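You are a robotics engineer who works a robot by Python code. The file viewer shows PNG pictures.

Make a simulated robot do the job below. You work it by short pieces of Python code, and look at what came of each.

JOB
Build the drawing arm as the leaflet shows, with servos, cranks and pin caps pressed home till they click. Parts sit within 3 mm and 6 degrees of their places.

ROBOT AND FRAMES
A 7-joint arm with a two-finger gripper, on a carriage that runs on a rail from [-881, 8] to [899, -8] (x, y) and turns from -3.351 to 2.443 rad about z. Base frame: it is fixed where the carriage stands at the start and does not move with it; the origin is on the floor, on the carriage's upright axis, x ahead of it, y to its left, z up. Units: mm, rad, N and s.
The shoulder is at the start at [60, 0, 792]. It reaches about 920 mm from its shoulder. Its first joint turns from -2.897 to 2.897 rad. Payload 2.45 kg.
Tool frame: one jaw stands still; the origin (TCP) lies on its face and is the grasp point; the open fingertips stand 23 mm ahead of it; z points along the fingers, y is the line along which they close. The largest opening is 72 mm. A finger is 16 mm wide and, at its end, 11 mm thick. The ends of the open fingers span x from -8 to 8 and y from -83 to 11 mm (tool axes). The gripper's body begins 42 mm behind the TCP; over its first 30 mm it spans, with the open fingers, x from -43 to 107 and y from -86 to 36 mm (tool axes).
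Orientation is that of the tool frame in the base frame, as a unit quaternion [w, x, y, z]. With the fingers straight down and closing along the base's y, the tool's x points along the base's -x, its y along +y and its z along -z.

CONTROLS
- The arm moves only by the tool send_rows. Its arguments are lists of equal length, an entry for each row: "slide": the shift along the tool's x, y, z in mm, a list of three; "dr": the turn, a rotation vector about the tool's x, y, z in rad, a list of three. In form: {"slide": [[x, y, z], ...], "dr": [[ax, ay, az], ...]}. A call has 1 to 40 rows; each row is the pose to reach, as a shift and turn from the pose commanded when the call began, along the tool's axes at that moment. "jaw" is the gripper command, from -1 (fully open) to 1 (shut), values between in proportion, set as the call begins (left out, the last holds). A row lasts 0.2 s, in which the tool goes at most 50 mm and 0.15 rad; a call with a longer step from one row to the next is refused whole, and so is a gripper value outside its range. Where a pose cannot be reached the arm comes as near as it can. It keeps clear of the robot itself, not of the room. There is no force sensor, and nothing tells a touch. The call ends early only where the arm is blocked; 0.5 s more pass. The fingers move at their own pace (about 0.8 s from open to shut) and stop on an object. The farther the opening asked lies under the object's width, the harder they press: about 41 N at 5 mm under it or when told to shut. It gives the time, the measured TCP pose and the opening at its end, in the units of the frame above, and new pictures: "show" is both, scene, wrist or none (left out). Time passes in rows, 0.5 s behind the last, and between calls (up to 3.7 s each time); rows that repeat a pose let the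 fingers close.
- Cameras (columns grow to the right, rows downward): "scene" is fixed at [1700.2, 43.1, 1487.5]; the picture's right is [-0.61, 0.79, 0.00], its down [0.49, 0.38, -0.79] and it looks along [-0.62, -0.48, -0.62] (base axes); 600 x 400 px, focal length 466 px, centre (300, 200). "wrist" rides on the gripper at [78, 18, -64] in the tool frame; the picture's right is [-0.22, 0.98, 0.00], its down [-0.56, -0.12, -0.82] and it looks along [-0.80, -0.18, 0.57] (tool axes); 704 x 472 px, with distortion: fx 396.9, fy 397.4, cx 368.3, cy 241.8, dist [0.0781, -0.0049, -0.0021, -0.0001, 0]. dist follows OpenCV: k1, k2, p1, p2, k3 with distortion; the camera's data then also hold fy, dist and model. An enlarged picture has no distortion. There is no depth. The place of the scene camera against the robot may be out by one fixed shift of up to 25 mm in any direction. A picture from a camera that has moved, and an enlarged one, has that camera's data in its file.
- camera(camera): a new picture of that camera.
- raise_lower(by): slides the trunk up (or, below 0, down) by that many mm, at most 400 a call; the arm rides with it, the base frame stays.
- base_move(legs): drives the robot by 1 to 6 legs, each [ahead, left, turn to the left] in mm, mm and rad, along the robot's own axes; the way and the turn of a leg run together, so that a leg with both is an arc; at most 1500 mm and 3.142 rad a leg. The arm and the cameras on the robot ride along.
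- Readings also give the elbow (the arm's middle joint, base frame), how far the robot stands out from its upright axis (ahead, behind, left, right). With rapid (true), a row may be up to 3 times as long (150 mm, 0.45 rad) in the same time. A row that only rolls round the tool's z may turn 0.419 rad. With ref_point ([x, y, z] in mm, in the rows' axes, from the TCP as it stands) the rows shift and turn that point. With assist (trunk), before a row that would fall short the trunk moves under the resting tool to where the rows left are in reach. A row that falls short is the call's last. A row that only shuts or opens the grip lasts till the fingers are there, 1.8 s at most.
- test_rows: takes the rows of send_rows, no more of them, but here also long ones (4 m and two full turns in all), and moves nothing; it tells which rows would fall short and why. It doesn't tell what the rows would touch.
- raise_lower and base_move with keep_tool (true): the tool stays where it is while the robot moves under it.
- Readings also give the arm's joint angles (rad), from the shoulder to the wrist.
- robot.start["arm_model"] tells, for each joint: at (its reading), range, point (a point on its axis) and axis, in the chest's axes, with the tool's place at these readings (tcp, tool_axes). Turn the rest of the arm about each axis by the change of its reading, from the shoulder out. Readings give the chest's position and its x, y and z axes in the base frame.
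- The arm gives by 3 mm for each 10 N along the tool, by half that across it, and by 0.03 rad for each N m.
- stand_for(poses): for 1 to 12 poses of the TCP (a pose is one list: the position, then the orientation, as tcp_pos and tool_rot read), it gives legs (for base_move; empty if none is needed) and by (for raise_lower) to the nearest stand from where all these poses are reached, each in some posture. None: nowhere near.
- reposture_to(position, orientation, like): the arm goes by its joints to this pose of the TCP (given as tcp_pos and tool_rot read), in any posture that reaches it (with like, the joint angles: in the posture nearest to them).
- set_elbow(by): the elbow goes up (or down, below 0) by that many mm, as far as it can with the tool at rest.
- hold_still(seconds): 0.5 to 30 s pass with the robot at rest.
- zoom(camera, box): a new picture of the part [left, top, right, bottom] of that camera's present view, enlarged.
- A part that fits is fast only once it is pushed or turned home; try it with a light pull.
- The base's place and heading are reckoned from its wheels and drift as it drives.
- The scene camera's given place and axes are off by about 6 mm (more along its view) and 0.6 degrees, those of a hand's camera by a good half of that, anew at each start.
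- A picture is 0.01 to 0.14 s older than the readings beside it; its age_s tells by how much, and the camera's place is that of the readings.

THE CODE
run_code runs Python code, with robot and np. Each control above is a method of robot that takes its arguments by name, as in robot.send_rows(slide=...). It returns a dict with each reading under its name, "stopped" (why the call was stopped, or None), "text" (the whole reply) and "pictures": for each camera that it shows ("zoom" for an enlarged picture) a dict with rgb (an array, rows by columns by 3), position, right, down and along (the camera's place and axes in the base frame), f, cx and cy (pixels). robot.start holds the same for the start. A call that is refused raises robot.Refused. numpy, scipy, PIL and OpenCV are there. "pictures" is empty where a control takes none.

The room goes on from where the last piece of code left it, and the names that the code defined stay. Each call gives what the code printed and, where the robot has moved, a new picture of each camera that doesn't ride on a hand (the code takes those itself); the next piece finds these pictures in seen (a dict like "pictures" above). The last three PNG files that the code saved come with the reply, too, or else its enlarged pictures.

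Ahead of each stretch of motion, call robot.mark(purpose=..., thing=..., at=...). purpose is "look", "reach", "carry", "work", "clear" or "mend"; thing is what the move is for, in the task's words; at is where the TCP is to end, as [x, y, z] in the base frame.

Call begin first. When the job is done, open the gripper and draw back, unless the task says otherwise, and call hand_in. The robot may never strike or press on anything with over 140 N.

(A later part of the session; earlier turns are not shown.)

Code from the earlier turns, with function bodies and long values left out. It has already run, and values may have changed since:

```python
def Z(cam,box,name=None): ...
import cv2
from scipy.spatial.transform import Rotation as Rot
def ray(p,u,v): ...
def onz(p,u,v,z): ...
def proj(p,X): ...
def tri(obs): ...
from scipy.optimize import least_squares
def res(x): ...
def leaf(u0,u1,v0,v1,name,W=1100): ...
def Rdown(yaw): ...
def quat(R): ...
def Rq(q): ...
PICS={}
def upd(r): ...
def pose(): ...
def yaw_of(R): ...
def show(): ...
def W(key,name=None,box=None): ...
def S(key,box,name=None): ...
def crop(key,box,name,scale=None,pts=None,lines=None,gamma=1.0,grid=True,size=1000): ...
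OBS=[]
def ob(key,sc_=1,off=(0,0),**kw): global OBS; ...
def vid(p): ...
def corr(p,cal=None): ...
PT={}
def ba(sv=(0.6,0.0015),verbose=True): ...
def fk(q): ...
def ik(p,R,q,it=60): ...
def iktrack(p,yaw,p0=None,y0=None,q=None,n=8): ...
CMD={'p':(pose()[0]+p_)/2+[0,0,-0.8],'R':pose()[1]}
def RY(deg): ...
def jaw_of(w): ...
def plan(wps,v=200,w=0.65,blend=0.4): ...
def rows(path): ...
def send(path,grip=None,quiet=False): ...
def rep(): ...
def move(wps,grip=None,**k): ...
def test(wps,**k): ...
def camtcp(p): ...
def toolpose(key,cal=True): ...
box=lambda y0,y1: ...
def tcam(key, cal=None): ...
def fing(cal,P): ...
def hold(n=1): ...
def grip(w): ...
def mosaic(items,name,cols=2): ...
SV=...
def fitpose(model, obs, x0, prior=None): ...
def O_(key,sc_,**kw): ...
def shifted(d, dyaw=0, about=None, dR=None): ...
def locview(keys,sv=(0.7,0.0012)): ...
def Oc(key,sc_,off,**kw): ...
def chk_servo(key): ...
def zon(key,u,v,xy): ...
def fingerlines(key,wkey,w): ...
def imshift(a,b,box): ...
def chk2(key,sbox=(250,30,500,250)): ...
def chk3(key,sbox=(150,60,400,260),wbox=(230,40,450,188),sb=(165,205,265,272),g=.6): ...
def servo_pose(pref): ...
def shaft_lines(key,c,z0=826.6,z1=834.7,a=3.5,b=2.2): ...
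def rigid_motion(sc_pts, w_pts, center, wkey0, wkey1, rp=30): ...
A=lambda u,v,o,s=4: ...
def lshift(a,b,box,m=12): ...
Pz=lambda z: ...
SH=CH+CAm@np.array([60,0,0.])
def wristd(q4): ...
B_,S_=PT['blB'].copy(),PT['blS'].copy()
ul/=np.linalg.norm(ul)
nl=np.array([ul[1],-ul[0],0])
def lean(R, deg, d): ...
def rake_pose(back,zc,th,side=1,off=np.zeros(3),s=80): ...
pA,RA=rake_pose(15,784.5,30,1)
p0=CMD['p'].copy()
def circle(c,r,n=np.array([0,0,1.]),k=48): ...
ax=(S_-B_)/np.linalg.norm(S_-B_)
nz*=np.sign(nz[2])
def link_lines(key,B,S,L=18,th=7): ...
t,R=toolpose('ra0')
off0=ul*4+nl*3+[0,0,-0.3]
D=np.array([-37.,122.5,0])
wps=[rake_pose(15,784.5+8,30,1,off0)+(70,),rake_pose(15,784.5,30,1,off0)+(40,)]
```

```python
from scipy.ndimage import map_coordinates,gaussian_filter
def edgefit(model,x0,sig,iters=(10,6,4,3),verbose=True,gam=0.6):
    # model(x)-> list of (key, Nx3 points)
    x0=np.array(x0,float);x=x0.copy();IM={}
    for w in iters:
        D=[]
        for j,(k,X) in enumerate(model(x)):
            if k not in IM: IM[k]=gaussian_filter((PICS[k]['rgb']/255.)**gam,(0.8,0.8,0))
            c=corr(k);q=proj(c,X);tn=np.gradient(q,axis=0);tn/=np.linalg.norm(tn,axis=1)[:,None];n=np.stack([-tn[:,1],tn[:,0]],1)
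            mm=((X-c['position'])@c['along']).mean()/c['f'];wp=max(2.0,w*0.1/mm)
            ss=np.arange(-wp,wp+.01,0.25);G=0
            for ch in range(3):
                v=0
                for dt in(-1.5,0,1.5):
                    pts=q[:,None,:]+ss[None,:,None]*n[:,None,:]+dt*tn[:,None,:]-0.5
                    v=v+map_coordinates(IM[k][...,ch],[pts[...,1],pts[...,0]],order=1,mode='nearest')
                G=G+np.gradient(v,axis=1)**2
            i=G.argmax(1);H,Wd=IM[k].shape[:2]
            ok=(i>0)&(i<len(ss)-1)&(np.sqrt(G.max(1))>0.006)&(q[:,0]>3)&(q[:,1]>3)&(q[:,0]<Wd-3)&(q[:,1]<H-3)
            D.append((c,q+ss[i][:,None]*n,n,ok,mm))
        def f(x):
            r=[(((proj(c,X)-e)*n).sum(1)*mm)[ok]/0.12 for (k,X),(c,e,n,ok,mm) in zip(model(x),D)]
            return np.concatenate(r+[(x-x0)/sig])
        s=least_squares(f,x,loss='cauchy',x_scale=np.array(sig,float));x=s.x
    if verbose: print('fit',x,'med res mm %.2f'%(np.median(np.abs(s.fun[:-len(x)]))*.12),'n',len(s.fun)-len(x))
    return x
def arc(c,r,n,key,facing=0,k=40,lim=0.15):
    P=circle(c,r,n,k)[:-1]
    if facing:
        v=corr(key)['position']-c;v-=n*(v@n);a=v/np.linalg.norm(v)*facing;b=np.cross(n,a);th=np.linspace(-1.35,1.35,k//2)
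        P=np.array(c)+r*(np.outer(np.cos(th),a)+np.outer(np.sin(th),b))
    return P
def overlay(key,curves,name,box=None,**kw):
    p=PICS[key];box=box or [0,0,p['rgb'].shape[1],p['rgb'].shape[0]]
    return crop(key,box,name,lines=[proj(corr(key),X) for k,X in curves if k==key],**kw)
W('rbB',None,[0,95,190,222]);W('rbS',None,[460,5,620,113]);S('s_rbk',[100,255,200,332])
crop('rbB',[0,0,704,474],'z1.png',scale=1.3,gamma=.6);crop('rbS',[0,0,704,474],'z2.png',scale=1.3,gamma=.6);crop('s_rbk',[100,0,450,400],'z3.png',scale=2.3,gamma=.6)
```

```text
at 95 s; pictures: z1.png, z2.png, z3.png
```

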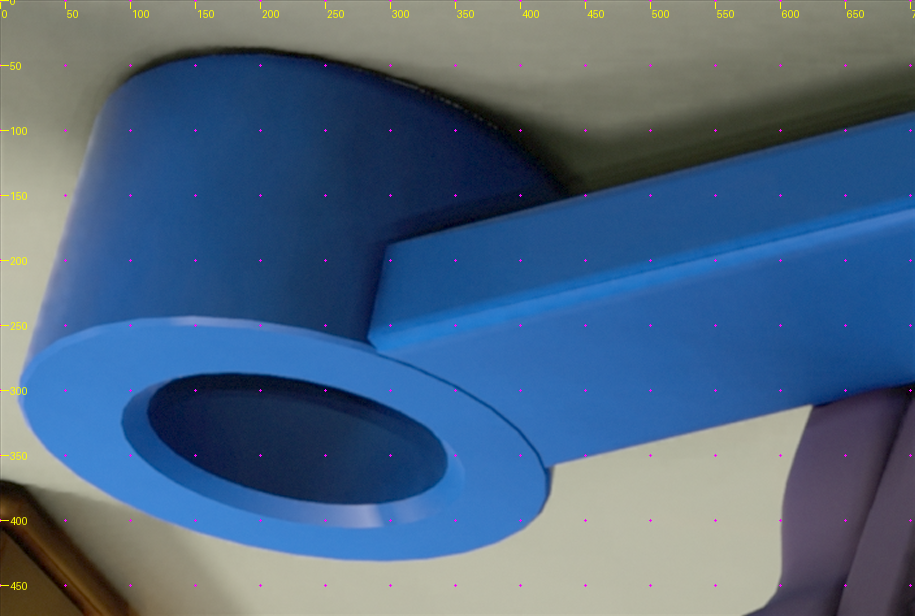

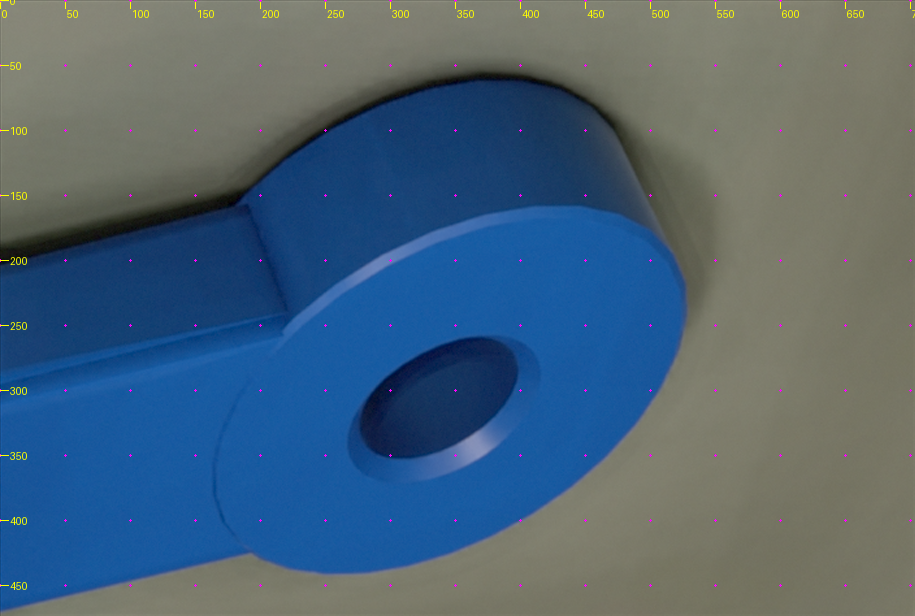

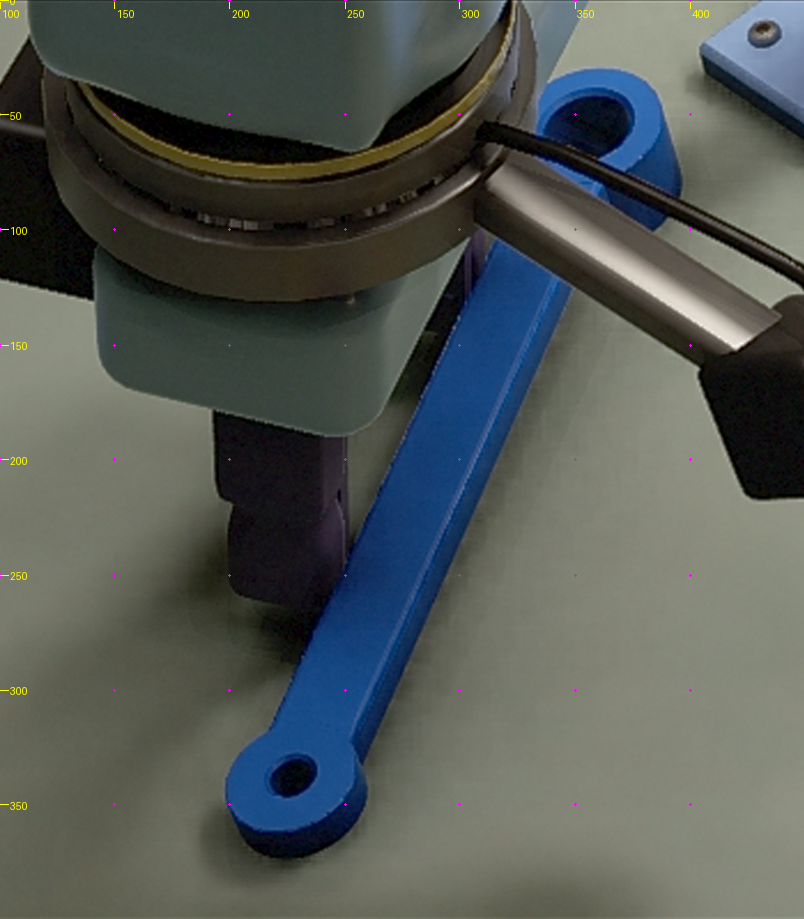

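```python
Bi=tri([(corr('rbB'),293/1.3,446/1.3),(corr('s_rbk'),100+591/2.3,120/2.3)]);Si=tri([(corr('rbS'),445/1.3,409/1.3),(corr('s_rbk'),100+292/2.3,777/2.3)]);print(Bi,Si)
def linkframe(S,yaw,pitch,roll):
    # x from big end to small end
    R=Rot.from_euler('ZYX',[yaw,pitch,roll]).as_matrix();return R
def seg(a,b,n=14): return np.linspace(a,b,n)
def blue_model(x):
    S=x[:3];R=linkframe(S,*x[3:6]);ex,ey,ez=R.T;L,rB,rS,hB,hS,wb,th,Lb=x[6:];B=S-ex*L;o=[]
    for k in('rbB','s_rbk'):
        o+=[(k,arc(B,rB,ez,k,-1)),(k,arc(B,hB,ez,k,1))]
    for k in('rbS','s_rbk'):
        o+=[(k,arc(S,rS,ez,k,-1)),(k,arc(S,hS,ez,k,1)),(k,arc(S-ez*th,rS,ez,k,1))]
    o+=[('rbB',arc(B-ez*Lb,rB,ez,'rbB',1)),('rbB',seg(B+ex*14,B+ex*28)-ey*wb),('rbB',seg(B+ex*14,B+ex*30)+ey*wb-ez*th),('rbS',seg(S-ex*20,S-ex*10)-ey*wb),('rbS',seg(S-ex*20,S-ex*10)+ey*wb-ez*th),('s_rbk',seg(S-ex*80,S-ex*12,30)-ey*wb)]
    return o
d=Si[0]-Bi[0]
x=edgefit(blue_model,[*Si[0],np.arctan2(d[1],d[0]),0.085,0,130,12.8,10,8.2,4,6.5,7.3,18.3],[1,1,1,.01,.01,.02,.5,.5,.5,.5,.5,.5,.5,.7])
print(np.degrees(x[3:6]));xb=x.copy()
for k,n in (('rbB','z1.png'),('rbS','z2.png')): overlay(k,blue_model(x),n,scale=1.3,gamma=.6,grid=False)
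overlay('s_rbk',blue_model(x),'z3.png',[150,0,420,400],scale=2.3,gamma=.6,grid=False);None
```

```text
(array([1327.9, -610.8,  798. ]), [0.4, 0.4]) (array([1442.1, -545.5,  787.3]), [0.2, 0.2])
fit [1442.09 -545.67  787.23    0.51    0.09   -0.03  130.16   12.75    9.98    7.95    3.78    6.49    7.61   19.24] med res mm 0.07 n 273
[29.5   5.14 -1.51]
at 95 s; pictures: z1.png, z2.png, z3.png
```

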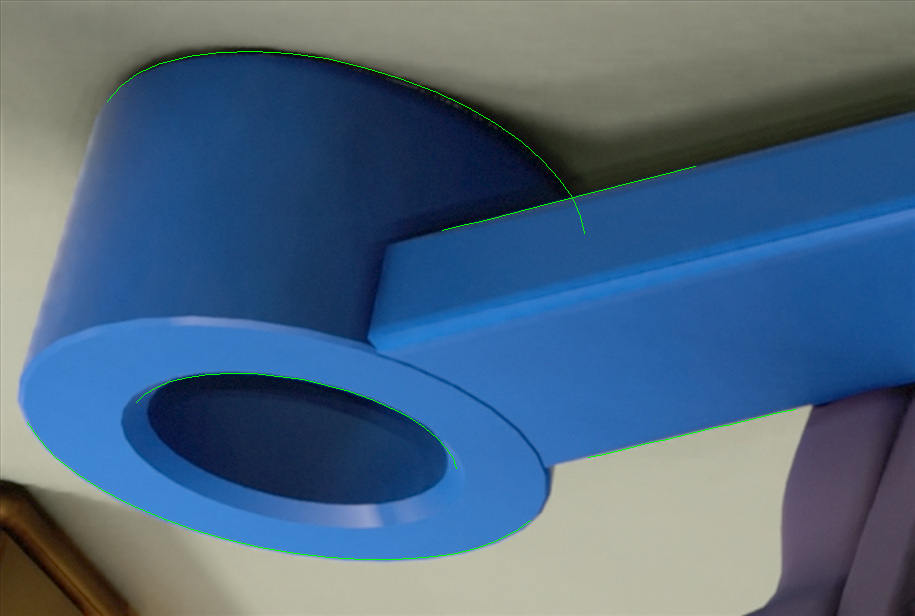

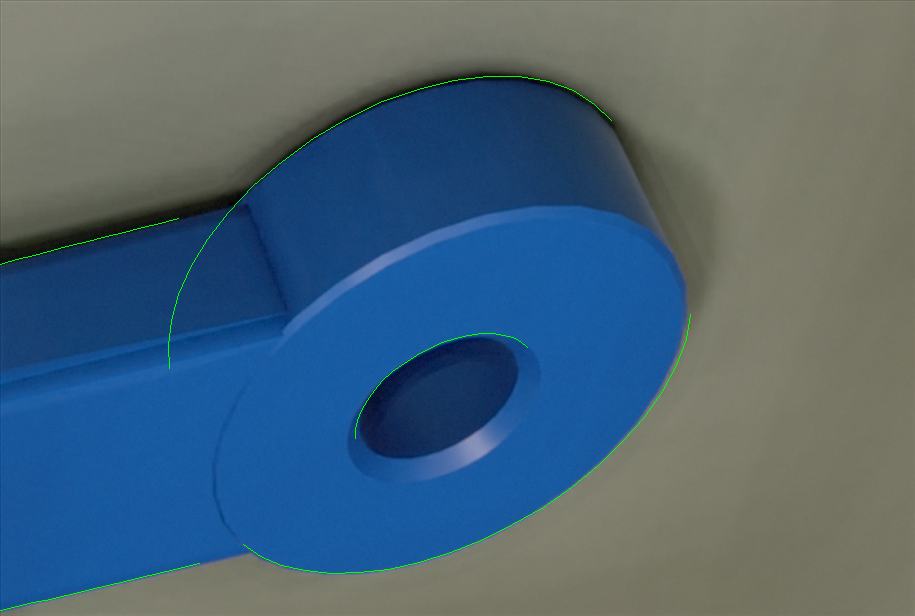

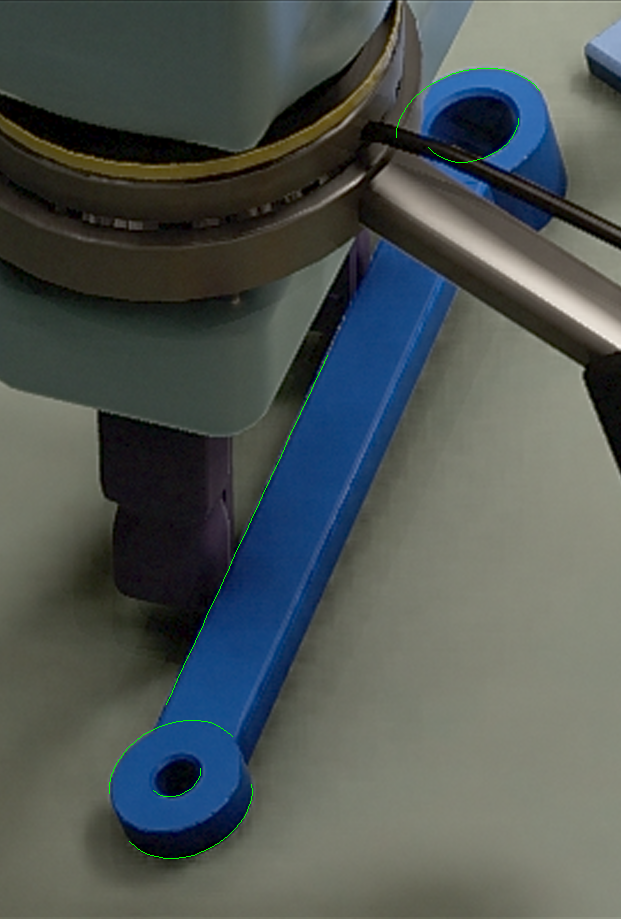

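```python
Rl=linkframe(None,xb[3],xb[4],0);Sg=xb[:3]+[0,0,0.3]
Rg=np.stack([Rl[:,0],-Rl[:,1],-Rl[:,2]],1)
OFF=np.array([-1.2,-0.6,1.5])
g=Sg-27*Rl[:,0]+Rg[:,1]*7.1-Rg[:,2]*(24-6.6)-OFF
print(g,np.linalg.norm(g-Rg[:,2]*181.6-SH))
wps=[(CMD['p']+nl*4+[0,0,4],None,40),(CMD['p']+nl*5+[0,0,27],None,90),(g+Rg[:,1]*4-Rg[:,2]*32,Rg),(g+Rg[:,1]*3.5-Rg[:,2]*14,Rg,60),(g+Rg[:,1]*2.5-Rg[:,2]*1,Rg,45),(g,Rg,15)]
test(wps)
robot.mark(purpose='reach',thing='blue link',at=list(g))
move(wps[:2],blend=0.2)
move(wps[2:],grip=26,blend=0.3,w=0.7)
W('lg0','w.png');print(toolpose('lg0')[0]-CMD['p'])
```

```text
[1424.73 -563.72  805.78] 712.0491095758917
every row is in reach
t 95.8 cmd [1413.93 -580.02  836.34] yaw 120.7 | read-cmd [ 0.07 -0.48  0.96] fk-cmd [-1.78 -0.15  2.13] rot mrad [-2.  1. -5.] w 47.9 q [-0.12, 1.054, -0.08, 1.023, -0.239, 1.004, -0.063]
t 99.4 cmd [1424.73 -563.72  805.78] yaw 29.5 | read-cmd [-0.73 -1.88  0.82] fk-cmd [-1.93 -1.87  1.21] rot mrad [ 0.  1. -5.] w 25.6 q [-0.258, 1.267, -0.464, 0.703, -0.058, 1.487, 1.276]
[-0.4  -1.3   1.82]
at 99 s; pictures: scene, w.png
```

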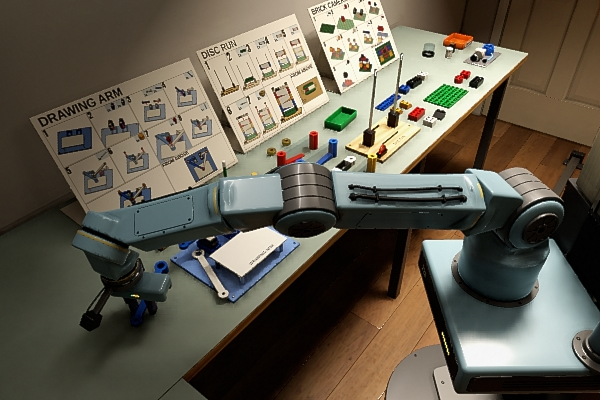

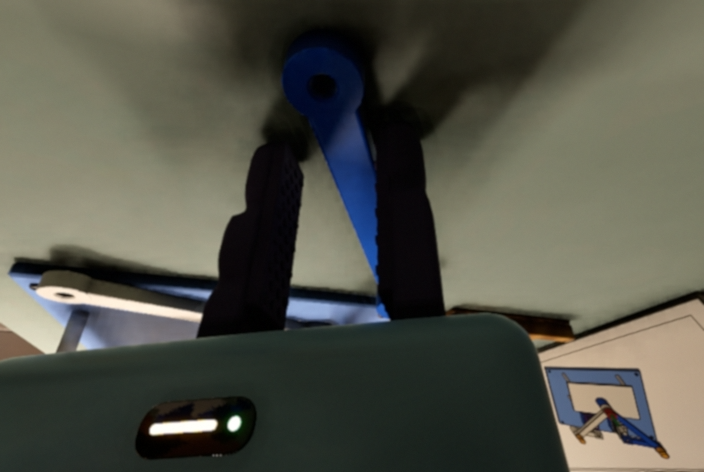

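```python
grip(0)
pinB=np.array([1278.5,-587.95,0]);pinW=np.array([1108.8,-586.45,0]);pen=np.array([1194.5,-488.7,0])
d=pinB-pen;ylb=np.degrees(np.arctan2(d[1],d[0]));RL=RY(ylb)
hov=pinB-27*RL[:,0]+6.2*RL[:,1]+[0,0,881]-OFF
wps=[(CMD['p']+[-2,0,30],None,80),(CMD['p']+[-25,5,80],RY(8)),(hov+[35,4,22],RY(ylb+4)),(hov+[2,0,12],RL,80),(hov,RL,40)]
test(wps)
robot.mark(purpose='carry',thing='blue link',at=list(hov+[0,0,-21]))
move(wps,w=0.6)
W('lh0','w.png');print(toolpose('lh0')[0]-CMD['p'])
W('lh',None,[220,0,440,148]);crop('lh',[0,0,704,474],'z1.png',scale=1.7,gamma=.6)
S('s_lh',[165,200,275,273]);crop('s_lh',[0,0,600,400],'z2.png',scale=2,gamma=.7)
```

```text
t 100.2 cmd [1424.73 -563.72  805.78] yaw 29.5 | read-cmd [-0.73 -1.88  0.92] fk-cmd [-2.14 -1.66  1.21] rot mrad [ 0.  1. -5.] w 12.8 q [-0.258, 1.267, -0.464, 0.703, -0.059, 1.489, 1.274]
every row is in reach
t 104.5 cmd [1257.52 -570.75  879.5 ] yaw -49.8 | read-cmd [-0.02  1.05  0.8 ] fk-cmd [-0.17  1.05  2.4 ] rot mrad [-1. -2. -1.] w 12.8 q [-0.293, 0.939, -0.742, 1.374, 0.311, 1.276, 2.194]
[-0.22  1.47  1.39]
at 104 s; pictures: scene, w.png, z1.png, z2.png
```

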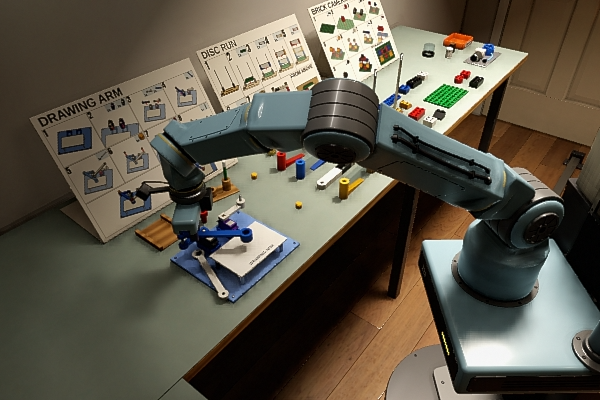

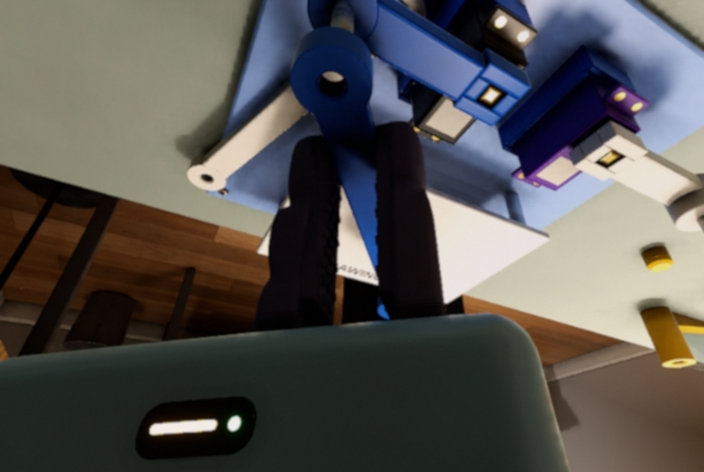

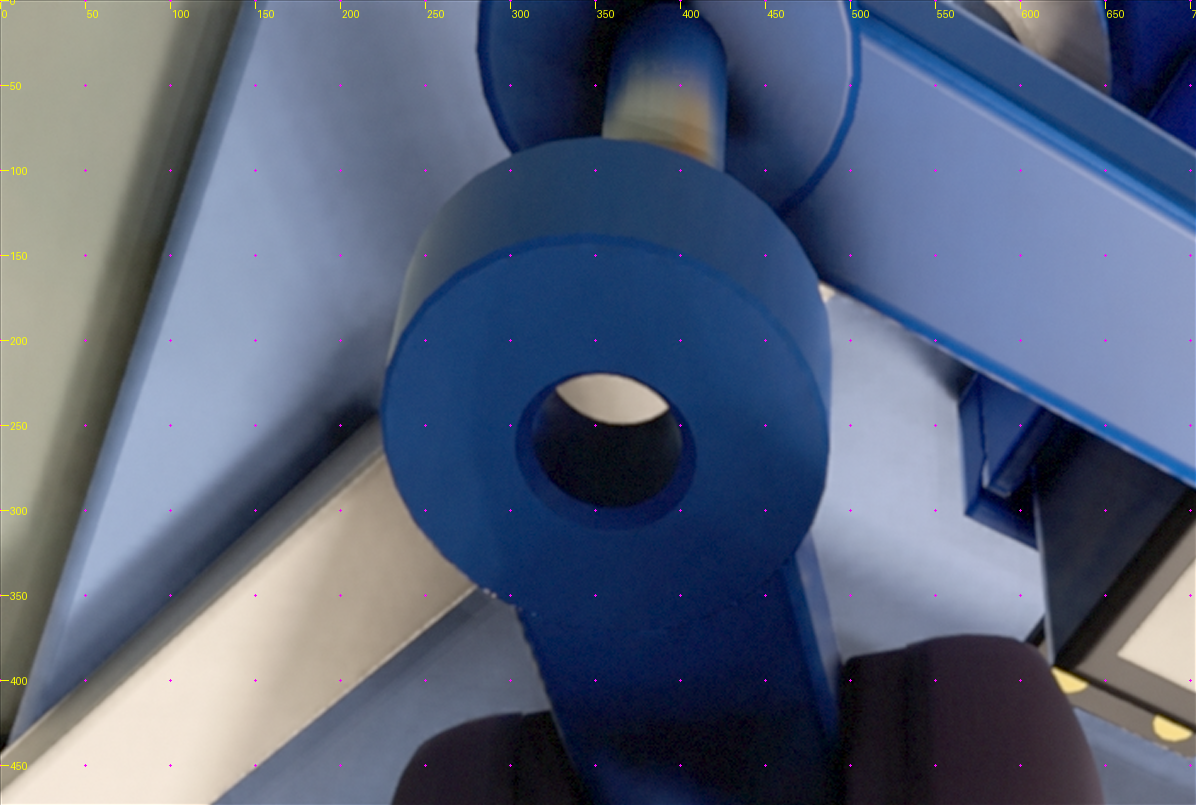

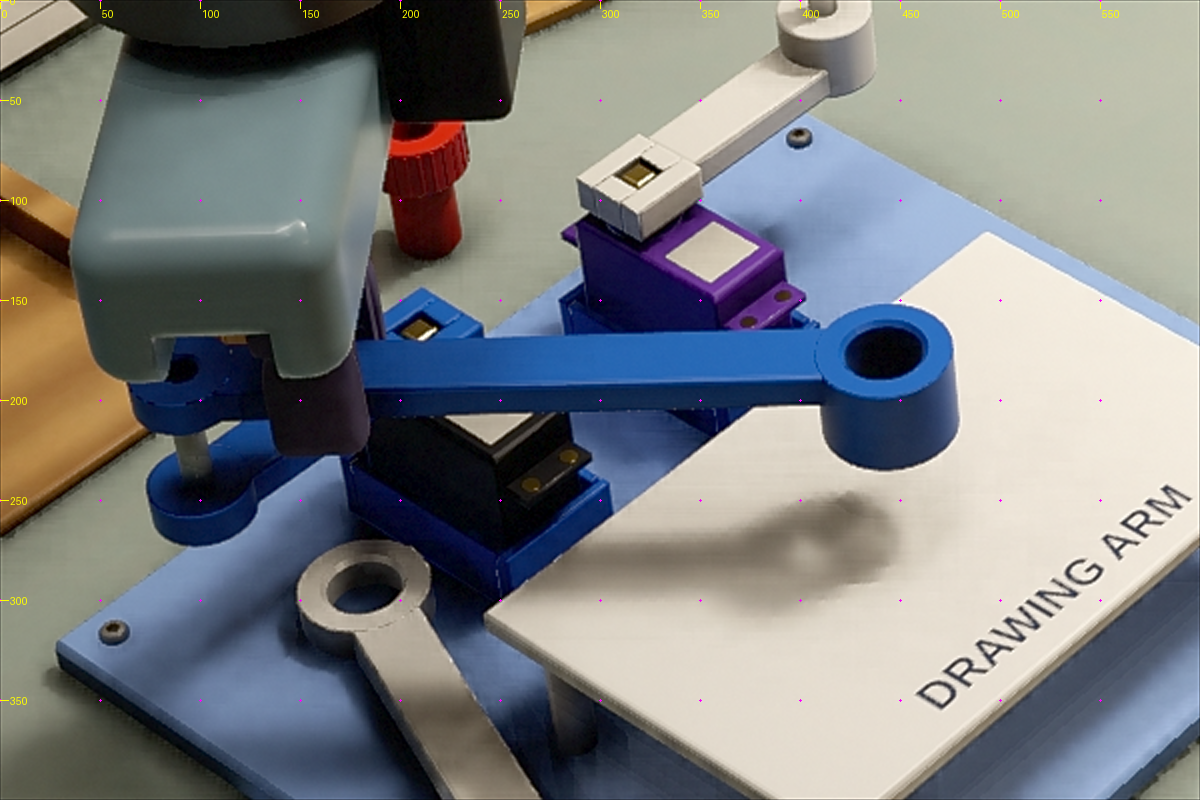

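```python
W('lha',None,[400,0,660,200]);W('lhb',None,[160,140,280,220]);W('lhc',None,[580,140,704,290]);S('s_lh2',[150,215,250,282])
crop('lha',[0,0,704,474],'z1.png',scale=1.7,gamma=.8);crop('lhb',[0,0,704,474],'z2.png',scale=1,gamma=.8);crop('s_lh2',[120,60,320,260],'z3.png',scale=4.5,gamma=.6)
```

```text
at 104 s; pictures: z1.png, z2.png, z3.png
```

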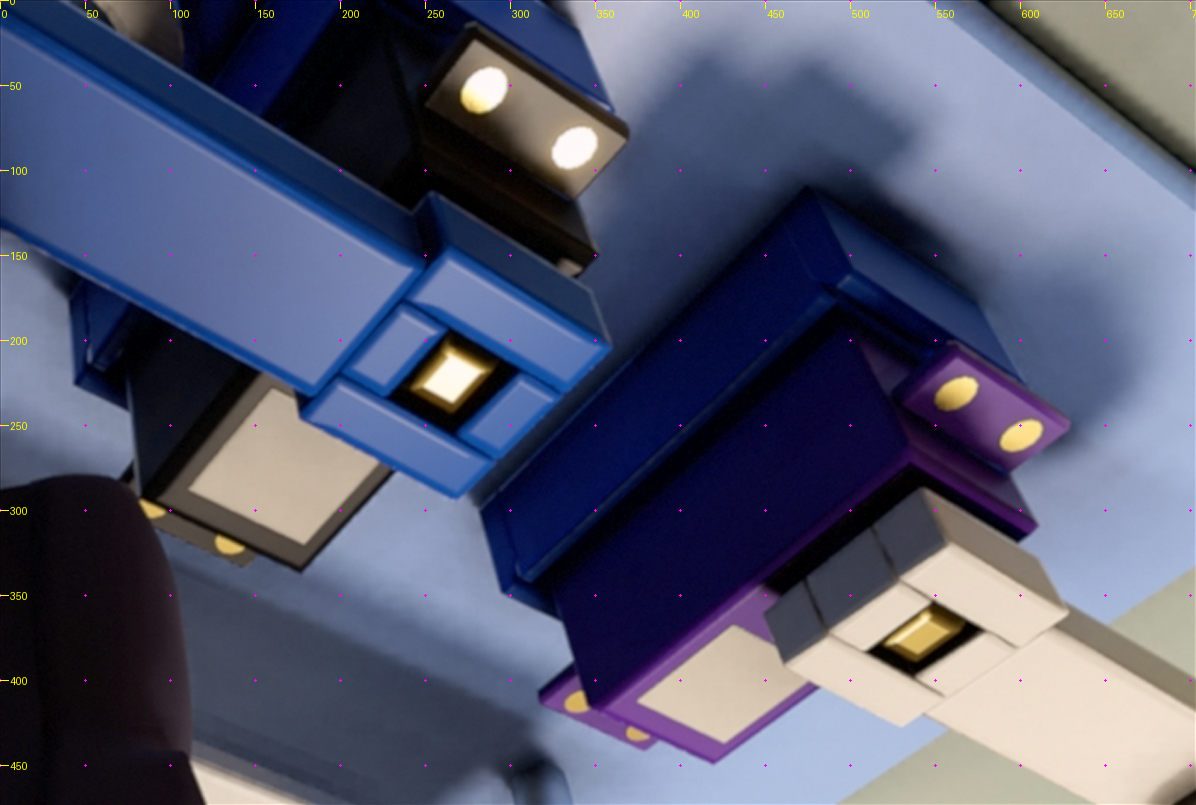

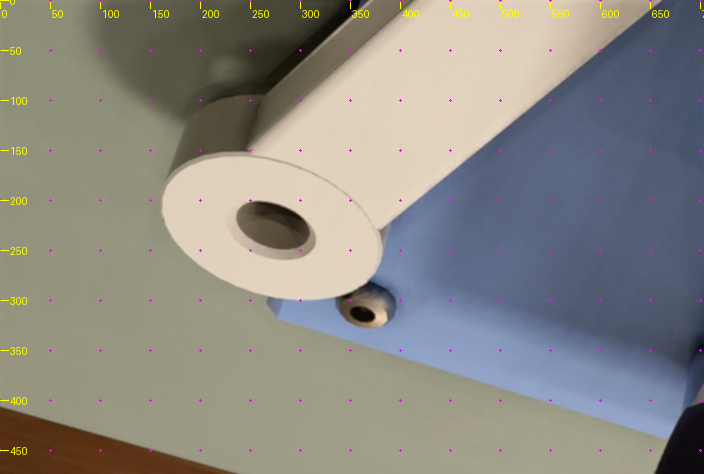

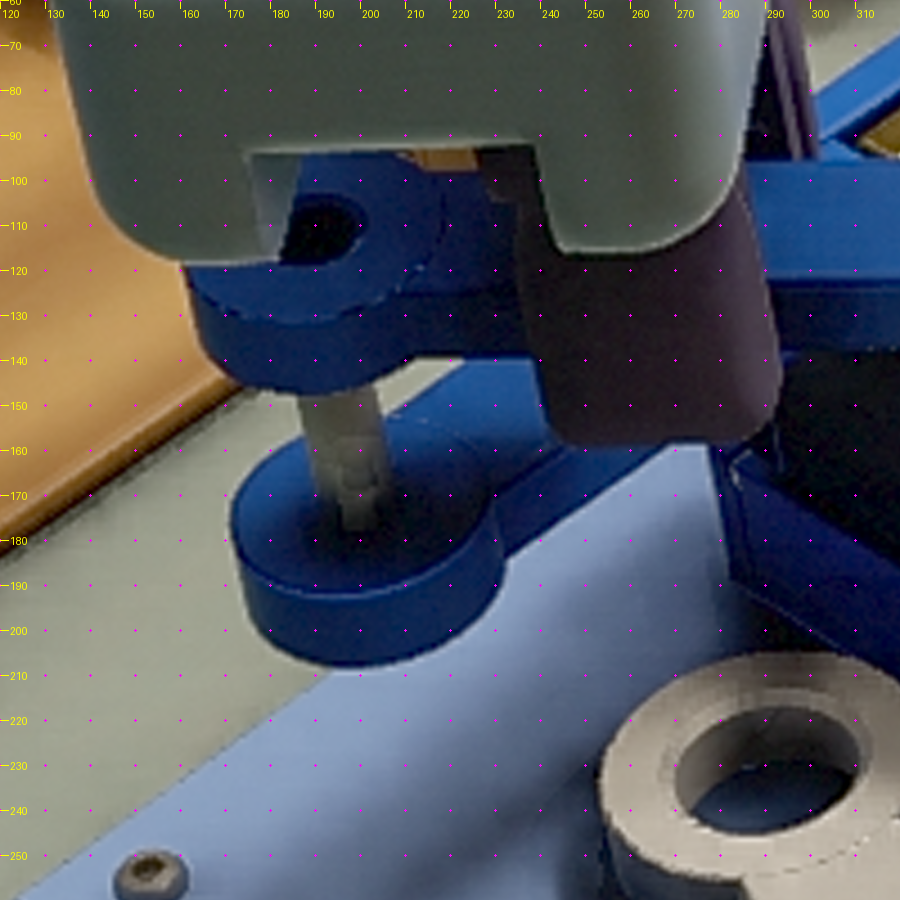

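```python
tP,RK=servo_pose('P');tK,RK=servo_pose('K')
for i in (1,2): PT['Ke%d'%i]=tK+RK@np.array(SV['e%d'%i]);PT['Pe%d'%i]=tP+RK@np.array(SV['e%d'%i])
ob('lha',1.7,KS=(453,376),PS=(925,634),K3=(188,489),K4=(304,544),K2=(278,388),P2=(735,625),P3=(638,701),P4=(724,743),Ke2=(484,90),Ke1=(574,148),Pe2=(956,393),Pe1=(1021,435))
ob('lhb',wlS=(271,229),sFL=(363,314));locview(['lha','lhb'])
def cyl_sides(c,r,z0,z1,key,n=8):
    v=corr(key)['position'][:2]-np.array(c[:2]);D=np.linalg.norm(v);a=v/D;b=np.array([-a[1],a[0]]);o=[]
    for sg in(1,-1):
        p=np.array(c[:2])+r*(a*r/D+sg*b*np.sqrt(1-(r/D)**2));o.append((key,seg(np.r_[p,z0],np.r_[p,z1],n)))
    return o
Zv=np.array([0,0,1.])
def pin_model(x):
    c=x[:3];rp,rb=x[3:5]
    o=cyl_sides(c,rp,c[2]+3,c[2]+9,'lh')+cyl_sides(c,rp,c[2]+4,c[2]+11,'s_lh2')+cyl_sides(c,rp,c[2]+3,c[2]+15,'s_c1')+cyl_sides(c,rp,c[2]+3,c[2]+15,'s_c2')
    o+=[('s_c2',arc(c,rb,Zv,'s_c2',1)),('s_c2',arc(c-Zv*7.4,rb,Zv,'s_c2',1)),('s_lh2',arc(c-Zv*7.4,rb,Zv,'s_lh2',1))]+cyl_sides(c,rb,c[2]-1.5,c[2]-.5,'lh',4)
    return o
xp=edgefit(pin_model,[1278.5,-587.95,833.8,2.65,10],[1,1,1,.3,.4])
LK=xb[6:]
def held_model(x):
    S=x[:3];R=linkframe(S,*x[3:6]);ex,ey,ez=R.T;L,rB,rS,hB,hS,wb,th,Lb=LK;B=S-ex*130;o=[]
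    o+=[('lh',arc(S,hS,ez,'lh',1)),('lh',arc(S-ez*th,rS,ez,'lh',1)),('lh',arc(S,rS,ez,'lh',1))]+cyl_sides(S-ez*3,rS,S[2]-6,S[2]-1,'lh')
    o+=[('s_lh2',arc(S-ez*th,rS,ez,'s_lh2',1)[:15]),('s_lh2',arc(S,rS,ez,'s_lh2',1))]
    o+=[('s_lh',arc(B,rB,ez,'s_lh',-1)),('s_lh',arc(B,hB,ez,'s_lh',1)),('s_lh',arc(B-ez*Lb,rB,ez,'s_lh',1)),('s_lh',seg(B+ex*14,B+ex*90,30)-ey*wb),('s_lh',seg(B+ex*14,B+ex*90,30)+ey*wb-ez*th)]
    o+=[('lh2',seg(S-ex*36,S-ex*75,20)-ey*wb)]
    return o
W('lh2',None,[290,150,450,330])
Si=tri([(corr('lh'),606/1.7,451/1.7),(corr('s_lh2'),120+313/4.5,60+233/4.5)]);Bi=onz(corr('s_lh'),885/2,350/2,Si[0][2]);print(Si,Bi,np.linalg.norm(Si[0]-Bi))
d=Si[0]-Bi
x=edgefit(held_model,[*Si[0],np.arctan2(d[1],d[0]),0,0],[1,1,1,.02,.02,.01],iters=(14,8,4,3));print(np.degrees(x[3:]));R=linkframe(0,*x[3:6]);print('B',x[:3]-130*R[:,0],toolpose('lh'))
overlay('lh',held_model(x)+pin_model(xp),'z1.png',[200,0,560,400],scale=2.3,gamma=.6,grid=False);overlay('s_lh',held_model(x),'z2.png',[50,120,520,300],scale=2.5,gamma=.6,grid=False);overlay('lh2',held_model(x),'z3.png',scale=1.3,gamma=.6,grid=False);None
```

```text
view corr [ 0.39 -0.28  0.5  -1.26 -0.11 -0.49] res [ 0.38  0.44 -0.06  0.23 -0.23  0.15  0.06  0.11 -0.45 -0.13 -0.26 -0.14 -0.2   0.01  0.06 -0.06  0.19 -0.07  0.18 -0.1   0.12 -0.13  0.14 -0.14
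  0.    0.02  0.07 -0.19]
fit [1278.8  -588.87  833.96    2.97    9.87] med res mm 0.04 n 128
(array([1279.5, -586.1,  864.7]), [0.1, 0.1]) [1195.99 -485.92  864.7 ] 130.42569134068364
fit [1279.36 -586.07  864.69   -0.88    0.     -0.02] med res mm 0.09 n 226
[-50.53   0.26  -1.06]
B [1196.72 -485.71  865.28] (array([1257.74, -569.62,  881.29]), array([[ 0.65, -0.76, -0.  ],
       [-0.76, -0.65, -0.  ],
       [-0.  ,  0.  , -1.  ]]))
at 104 s; pictures: z1.png, z2.png, z3.png
```

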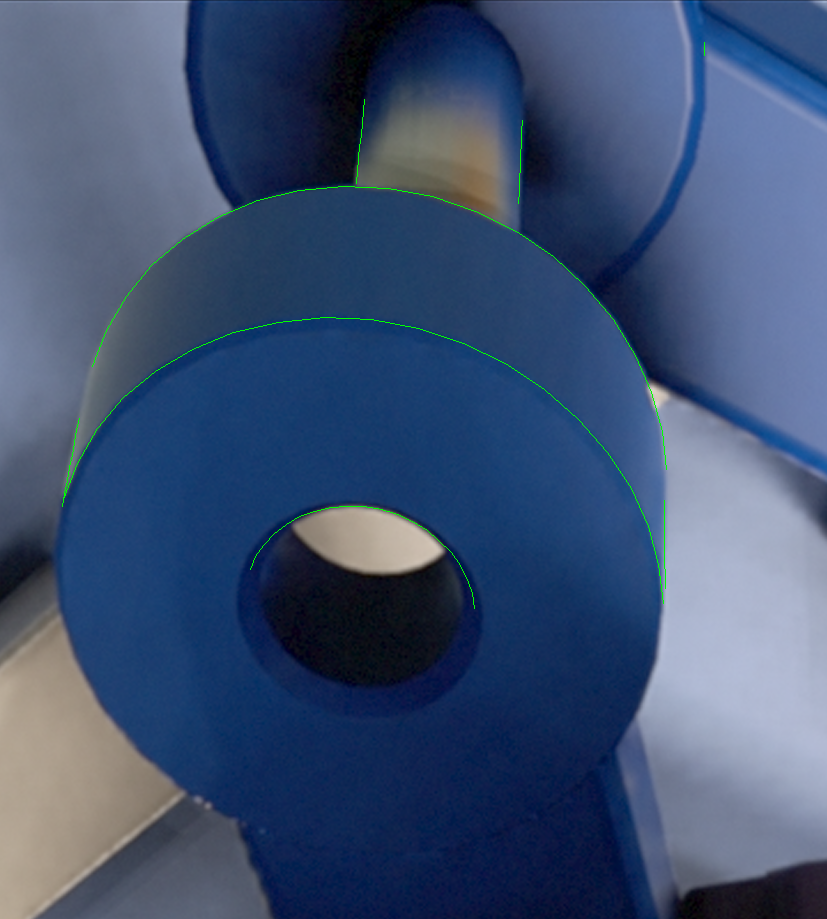

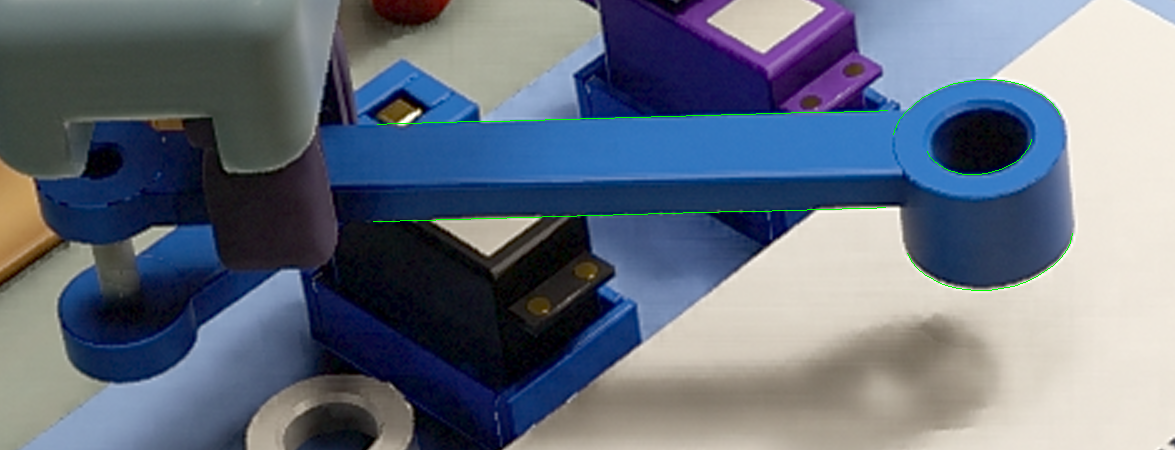

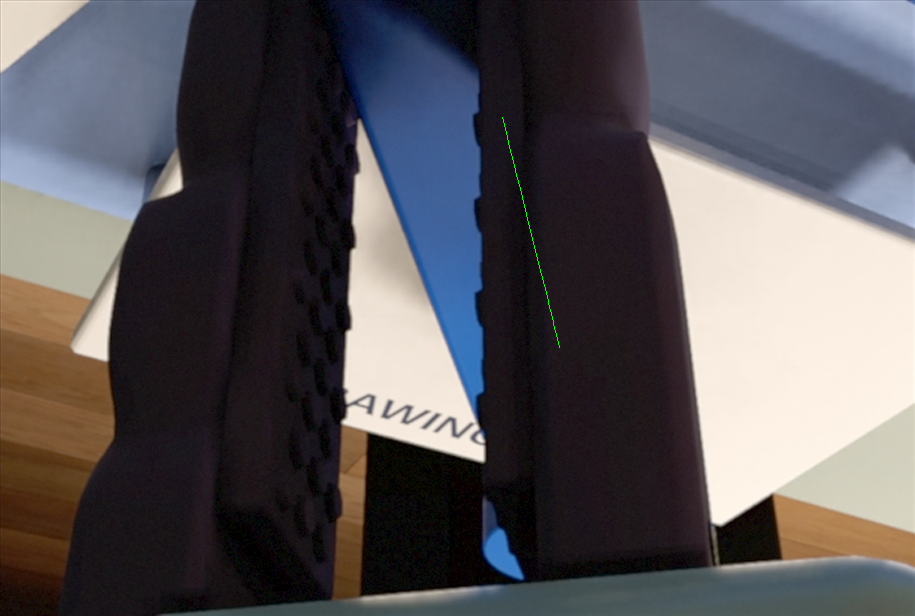

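```python
def held_model2(x):
    o=held_model(x)[:-1];S=x[:3];ex,ey,ez=linkframe(S,*x[3:6]).T
    return o+[('lh2',seg(S-ex*30,S-ex*85,24)+ey*6.4)]
x=edgefit(held_model2,x,[1,1,1,.02,.02,.01],iters=(14,8,4,3));print(np.degrees(x[3:]));R=linkframe(0,*x[3:6]);print('B',x[:3]-130*R[:,0]);xh=x.copy()
S('s_wp',[195,180,295,247]);W('lhw',None,[610,160,704,260])
def wpin_model(x):
    c=x[:3];rp,rb=x[3:5];k='s_wp'
    return cyl_sides(c,rp,c[2]+3,c[2]+15,k)+[(k,arc(c,rb,Zv,k,1)),(k,arc(c-Zv*15.2,rb,Zv,k,1))]+cyl_sides(c,rb,c[2]-6,c[2]-1,k)
xw=edgefit(wpin_model,[1108.8,-586.45,841.9,2.97,9.87],[1,1,.05,.1,.1])
def bpin_scene(x):
    c=x[:3];rp,rb=x[3:5];k='s_c2'
    return cyl_sides(c,rp,c[2]+3,c[2]+15,k)+[(k,arc(c,rb,Zv,k,1)),(k,arc(c-Zv*7.4,rb,Zv,k,1))]
edgefit(bpin_scene,[1278.5,-587.95,833.9,2.97,9.87],[1,1,.05,.1,.1])
overlay('s_wp',wpin_model(xw),'z1.png',[200,60,360,220],scale=5,grid=False);overlay('lh2',held_model2(xh),'z2.png',scale=1.3,gamma=.6,grid=False)
crop('lhw',[0,0,704,474],'z3.png',scale=1.3,lines=[proj(corr('lhw'),circle(xw[:3],9.87)),proj(corr('lhw'),circle(xw[:3]-Zv*15.2,9.87))]);None
```

```text
fit [1279.38 -586.08  864.73   -0.88    0.     -0.02] med res mm 0.09 n 242
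[-50.4    0.13  -1.07]
B [1196.51 -485.92  865.02]
fit [1108.34 -586.94  841.9     2.93    9.98] med res mm 0.09 n 65
fit [1278.63 -589.11  833.9     2.94    9.99] med res mm 0.02 n 56
at 104 s; pictures: z1.png, z2.png, z3.png
```

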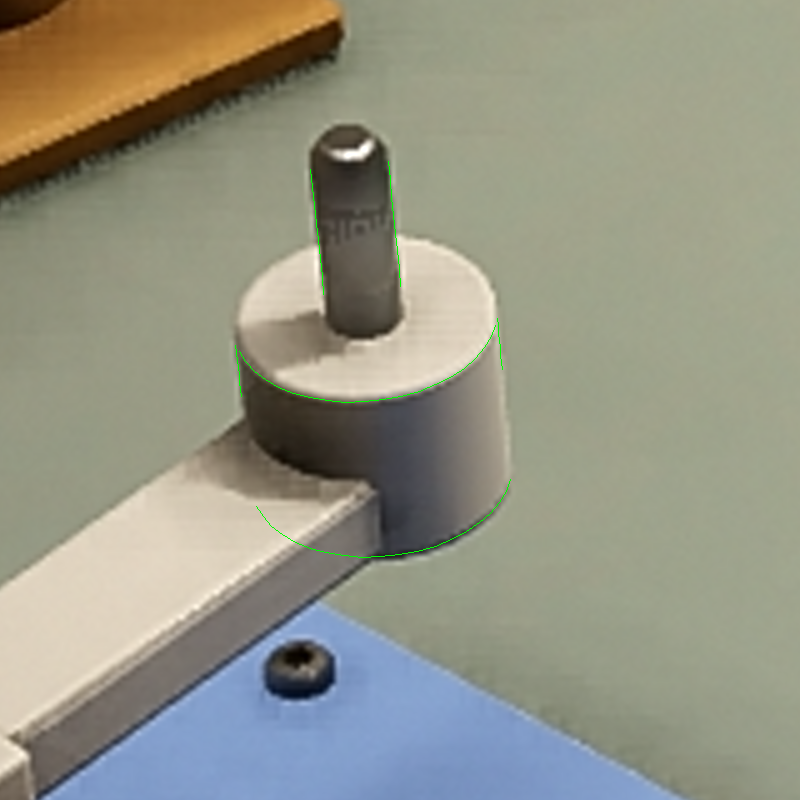

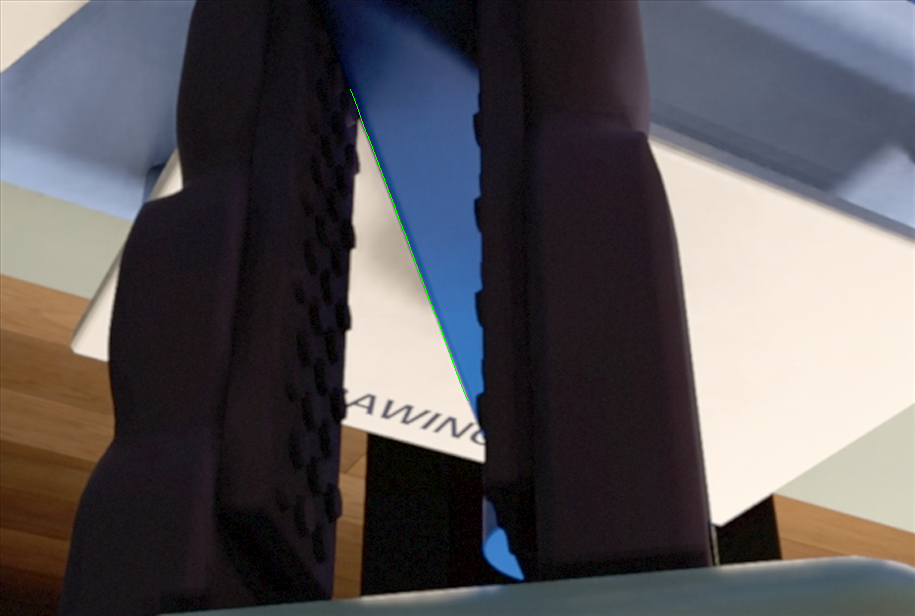

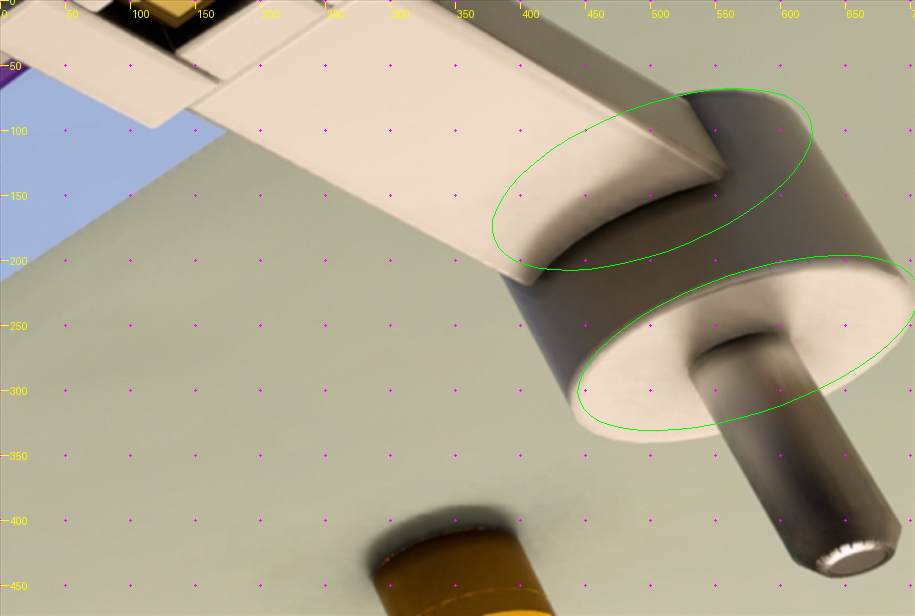

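```python
def wpin2(x):
    c=x[:3];rp,rb=x[3:5];k='lhw'
    return wpin_model(x)[:-3]+[(k,arc(c,rb,Zv,k,-1)),(k,arc(c,rb,Zv,k,1))]+cyl_sides(c,rp,c[2]+3,c[2]+15,k)
xw=edgefit(wpin2,[1108.6,-586.6,842.2,2.97,9.9],[1,1,1,.1,.1])
pinB=np.array([1278.75,-588.85,833.95]);pinW=xw[:3].copy()
def penpoint():
    m=(pinB+pinW)[:2]/2;d=(pinB-pinW)[:2];h=np.sqrt(130**2-d@d/4);n=np.array([-d[1],d[0]])/np.linalg.norm(d);return m+n*h
pen=penpoint();d=pinB[:2]-pen;ylb=np.degrees(np.arctan2(d[1],d[0]));print(pen,ylb,np.linalg.norm((pinB-pinW)[:2]))
```

```text
fit [1108.78 -586.48  842.72    2.95   10.  ] med res mm 0.04 n 83
[1195.14 -489.31] -49.971498269645856 169.98379347347478
at 104 s; pictures: none, as the robot has not moved
```

```python
P,Rr=shifted([pinB[0]-xh[0],pinB[1]-xh[1],0],ylb-np.degrees(xh[3]),xh[:3])
move([(P+[0,0,-1.5],Rr,15),(P+[0,0,-5],Rr,12)],blend=0.2)
W('li',None,[220,0,440,148]);S('s_li',[165,200,275,273]);S('s_li2',[150,215,250,282]);W('li2',None,[290,150,450,330])
ren={'lh':'li','s_lh':'s_li','s_lh2':'s_li2','lh2':'li2'}
def held_at(ren):
    def m(x):
        S=x[:3];R=linkframe(S,*x[3:6]);ex,ey,ez=R.T;L,rB,rS,hB,hS,wb,th,Lb=LK;B=S-ex*130;o=[];w,s,s2,w2=ren
        o+=[(w,arc(S,hS,ez,w,1)),(w,arc(S-ez*th,rS,ez,w,1)),(w,arc(S,rS,ez,w,1))]+cyl_sides(S-ez*3,rS,S[2]-6,S[2]-1,w)
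        o+=[(s2,arc(S-ez*th,rS,ez,s2,1)[:15]),(s2,arc(S,rS,ez,s2,1))]
        o+=[(s,arc(B,rB,ez,s,-1)),(s,arc(B,hB,ez,s,1)),(s,arc(B-ez*Lb,rB,ez,s,1)),(s,seg(B+ex*14,B+ex*90,30)-ey*wb),(s,seg(B+ex*14,B+ex*90,30)+ey*wb-ez*th)]
        return o+[(w2,seg(S-ex*30,S-ex*85,24)+ey*6.4)]
    return m
def autoloc(ref_keys,key_boxes,pts,half=14):
    # register a new wrist view by matching patches of known points seen in earlier pictures
    keys=[]
    for k,box in key_boxes:
        W(k,None,box);keys.append(k)
    for n,rk,_u,_v in [o for o in OBS if o[1] in ref_keys and o[0] in pts]:
        for k in keys:
            q=proj(corr(k),PT[n]);H,Wd=PICS[k]['rgb'].shape[:2]
            if not(half+22<q[0]<Wd-half-22 and half+22<q[1]<H-half-22): continue
            gx,gy=np.meshgrid(np.arange(-half,half+1),np.arange(-half,half+1));c=corr(k)
            X=np.array([onz(c,q[0]+a,q[1]+b,PT[n][2]) for a,b in zip(gx.ravel(),gy.ravel())]);r=proj(corr(rk),X)+(np.array([_u,_v])-proj(corr(rk),PT[n]))-0.5
            T=cv2.remap(PICS[rk]['rgb'],r[:,0].reshape(gx.shape).astype(np.float32),r[:,1].reshape(gx.shape).astype(np.float32),cv2.INTER_LINEAR)
            i0=np.floor(q).astype(int)-half-20;sub=PICS[k]['rgb'][i0[1]:i0[1]+2*half+41,i0[0]:i0[0]+2*half+41]
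            M=cv2.matchTemplate(sub,T,cv2.TM_CCOEFF_NORMED);_,sc_,_,(u,v)=cv2.minMaxLoc(M)
            if sc_>0.85 and 0<u<40 and 0<v<40:
                f=lambda l,c,r:0.5*(l-r)/(l-2*c+r)
                ob(k,**{n:(i0[0]+u+half+0.5+f(M[v,u-1],M[v,u],M[v,u+1]),i0[1]+v+half+0.5+f(M[v-1,u],M[v,u],M[v+1,u]))})
            break
    print([o[0] for o in OBS if o[1] in keys]);locview(keys)
autoloc(['lha','lhb'],[('lia',[400,0,680,210]),('lib',[140,140,280,234])],list(PT))
m=held_at(['li','s_li','s_li2','li2']);x=edgefit(m,[pinB[0],pinB[1],xh[2]-5,np.radians(ylb),xh[4],xh[5]],[1,1,1,.02,.02,.01],iters=(18,10,4,3));print(np.degrees(x[3:]),'B',x[:3]-130*linkframe(0,*x[3:6])[:,0],'err',x[:2]-pinB[:2]);xi=x.copy()
overlay('li',m(x)+cyl_sides(pinB,2.97,837,843,'li'),'z1.png',[200,0,560,400],scale=2.3,gamma=.6,grid=False);overlay('s_li',m(x),'z2.png',[50,120,520,300],scale=2.5,gamma=.6,grid=False);None
```

```text
t 105.7 cmd [1256.78 -573.68  874.5 ] yaw -49.3 | read-cmd [-0.78 -0.12  1.2 ] fk-cmd [-0.98  0.08  2.08] rot mrad [-1. -2. -8.] w 12.8 q [-0.283, 0.951, -0.738, 1.365, 0.316, 1.272, 2.19]
['KS', 'PS', 'K3', 'K4', 'K2', 'P2', 'P3', 'Ke2', 'Ke1', 'Pe2', 'Pe1', 'wlS', 'sFL']
view corr [ 0.98 -0.69 -0.38 -0.57 -0.96 -0.64] res [ 0.38  0.46 -0.09  0.19 -0.18  0.14  0.03  0.15 -0.2  -0.5  -0.29 -0.15 -0.24  0.03  0.19 -0.06  0.16 -0.09  0.05 -0.13  0.1  -0.14 -0.01  0.13
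  0.04 -0.08]
fit [1278.56 -590.03  859.8    -0.88    0.     -0.02] med res mm 0.09 n 239
[-50.4    0.08  -1.06] B [1195.69 -489.86  859.99] err [-0.19 -1.18]
at 106 s; pictures: scene, z1.png, z2.png
```

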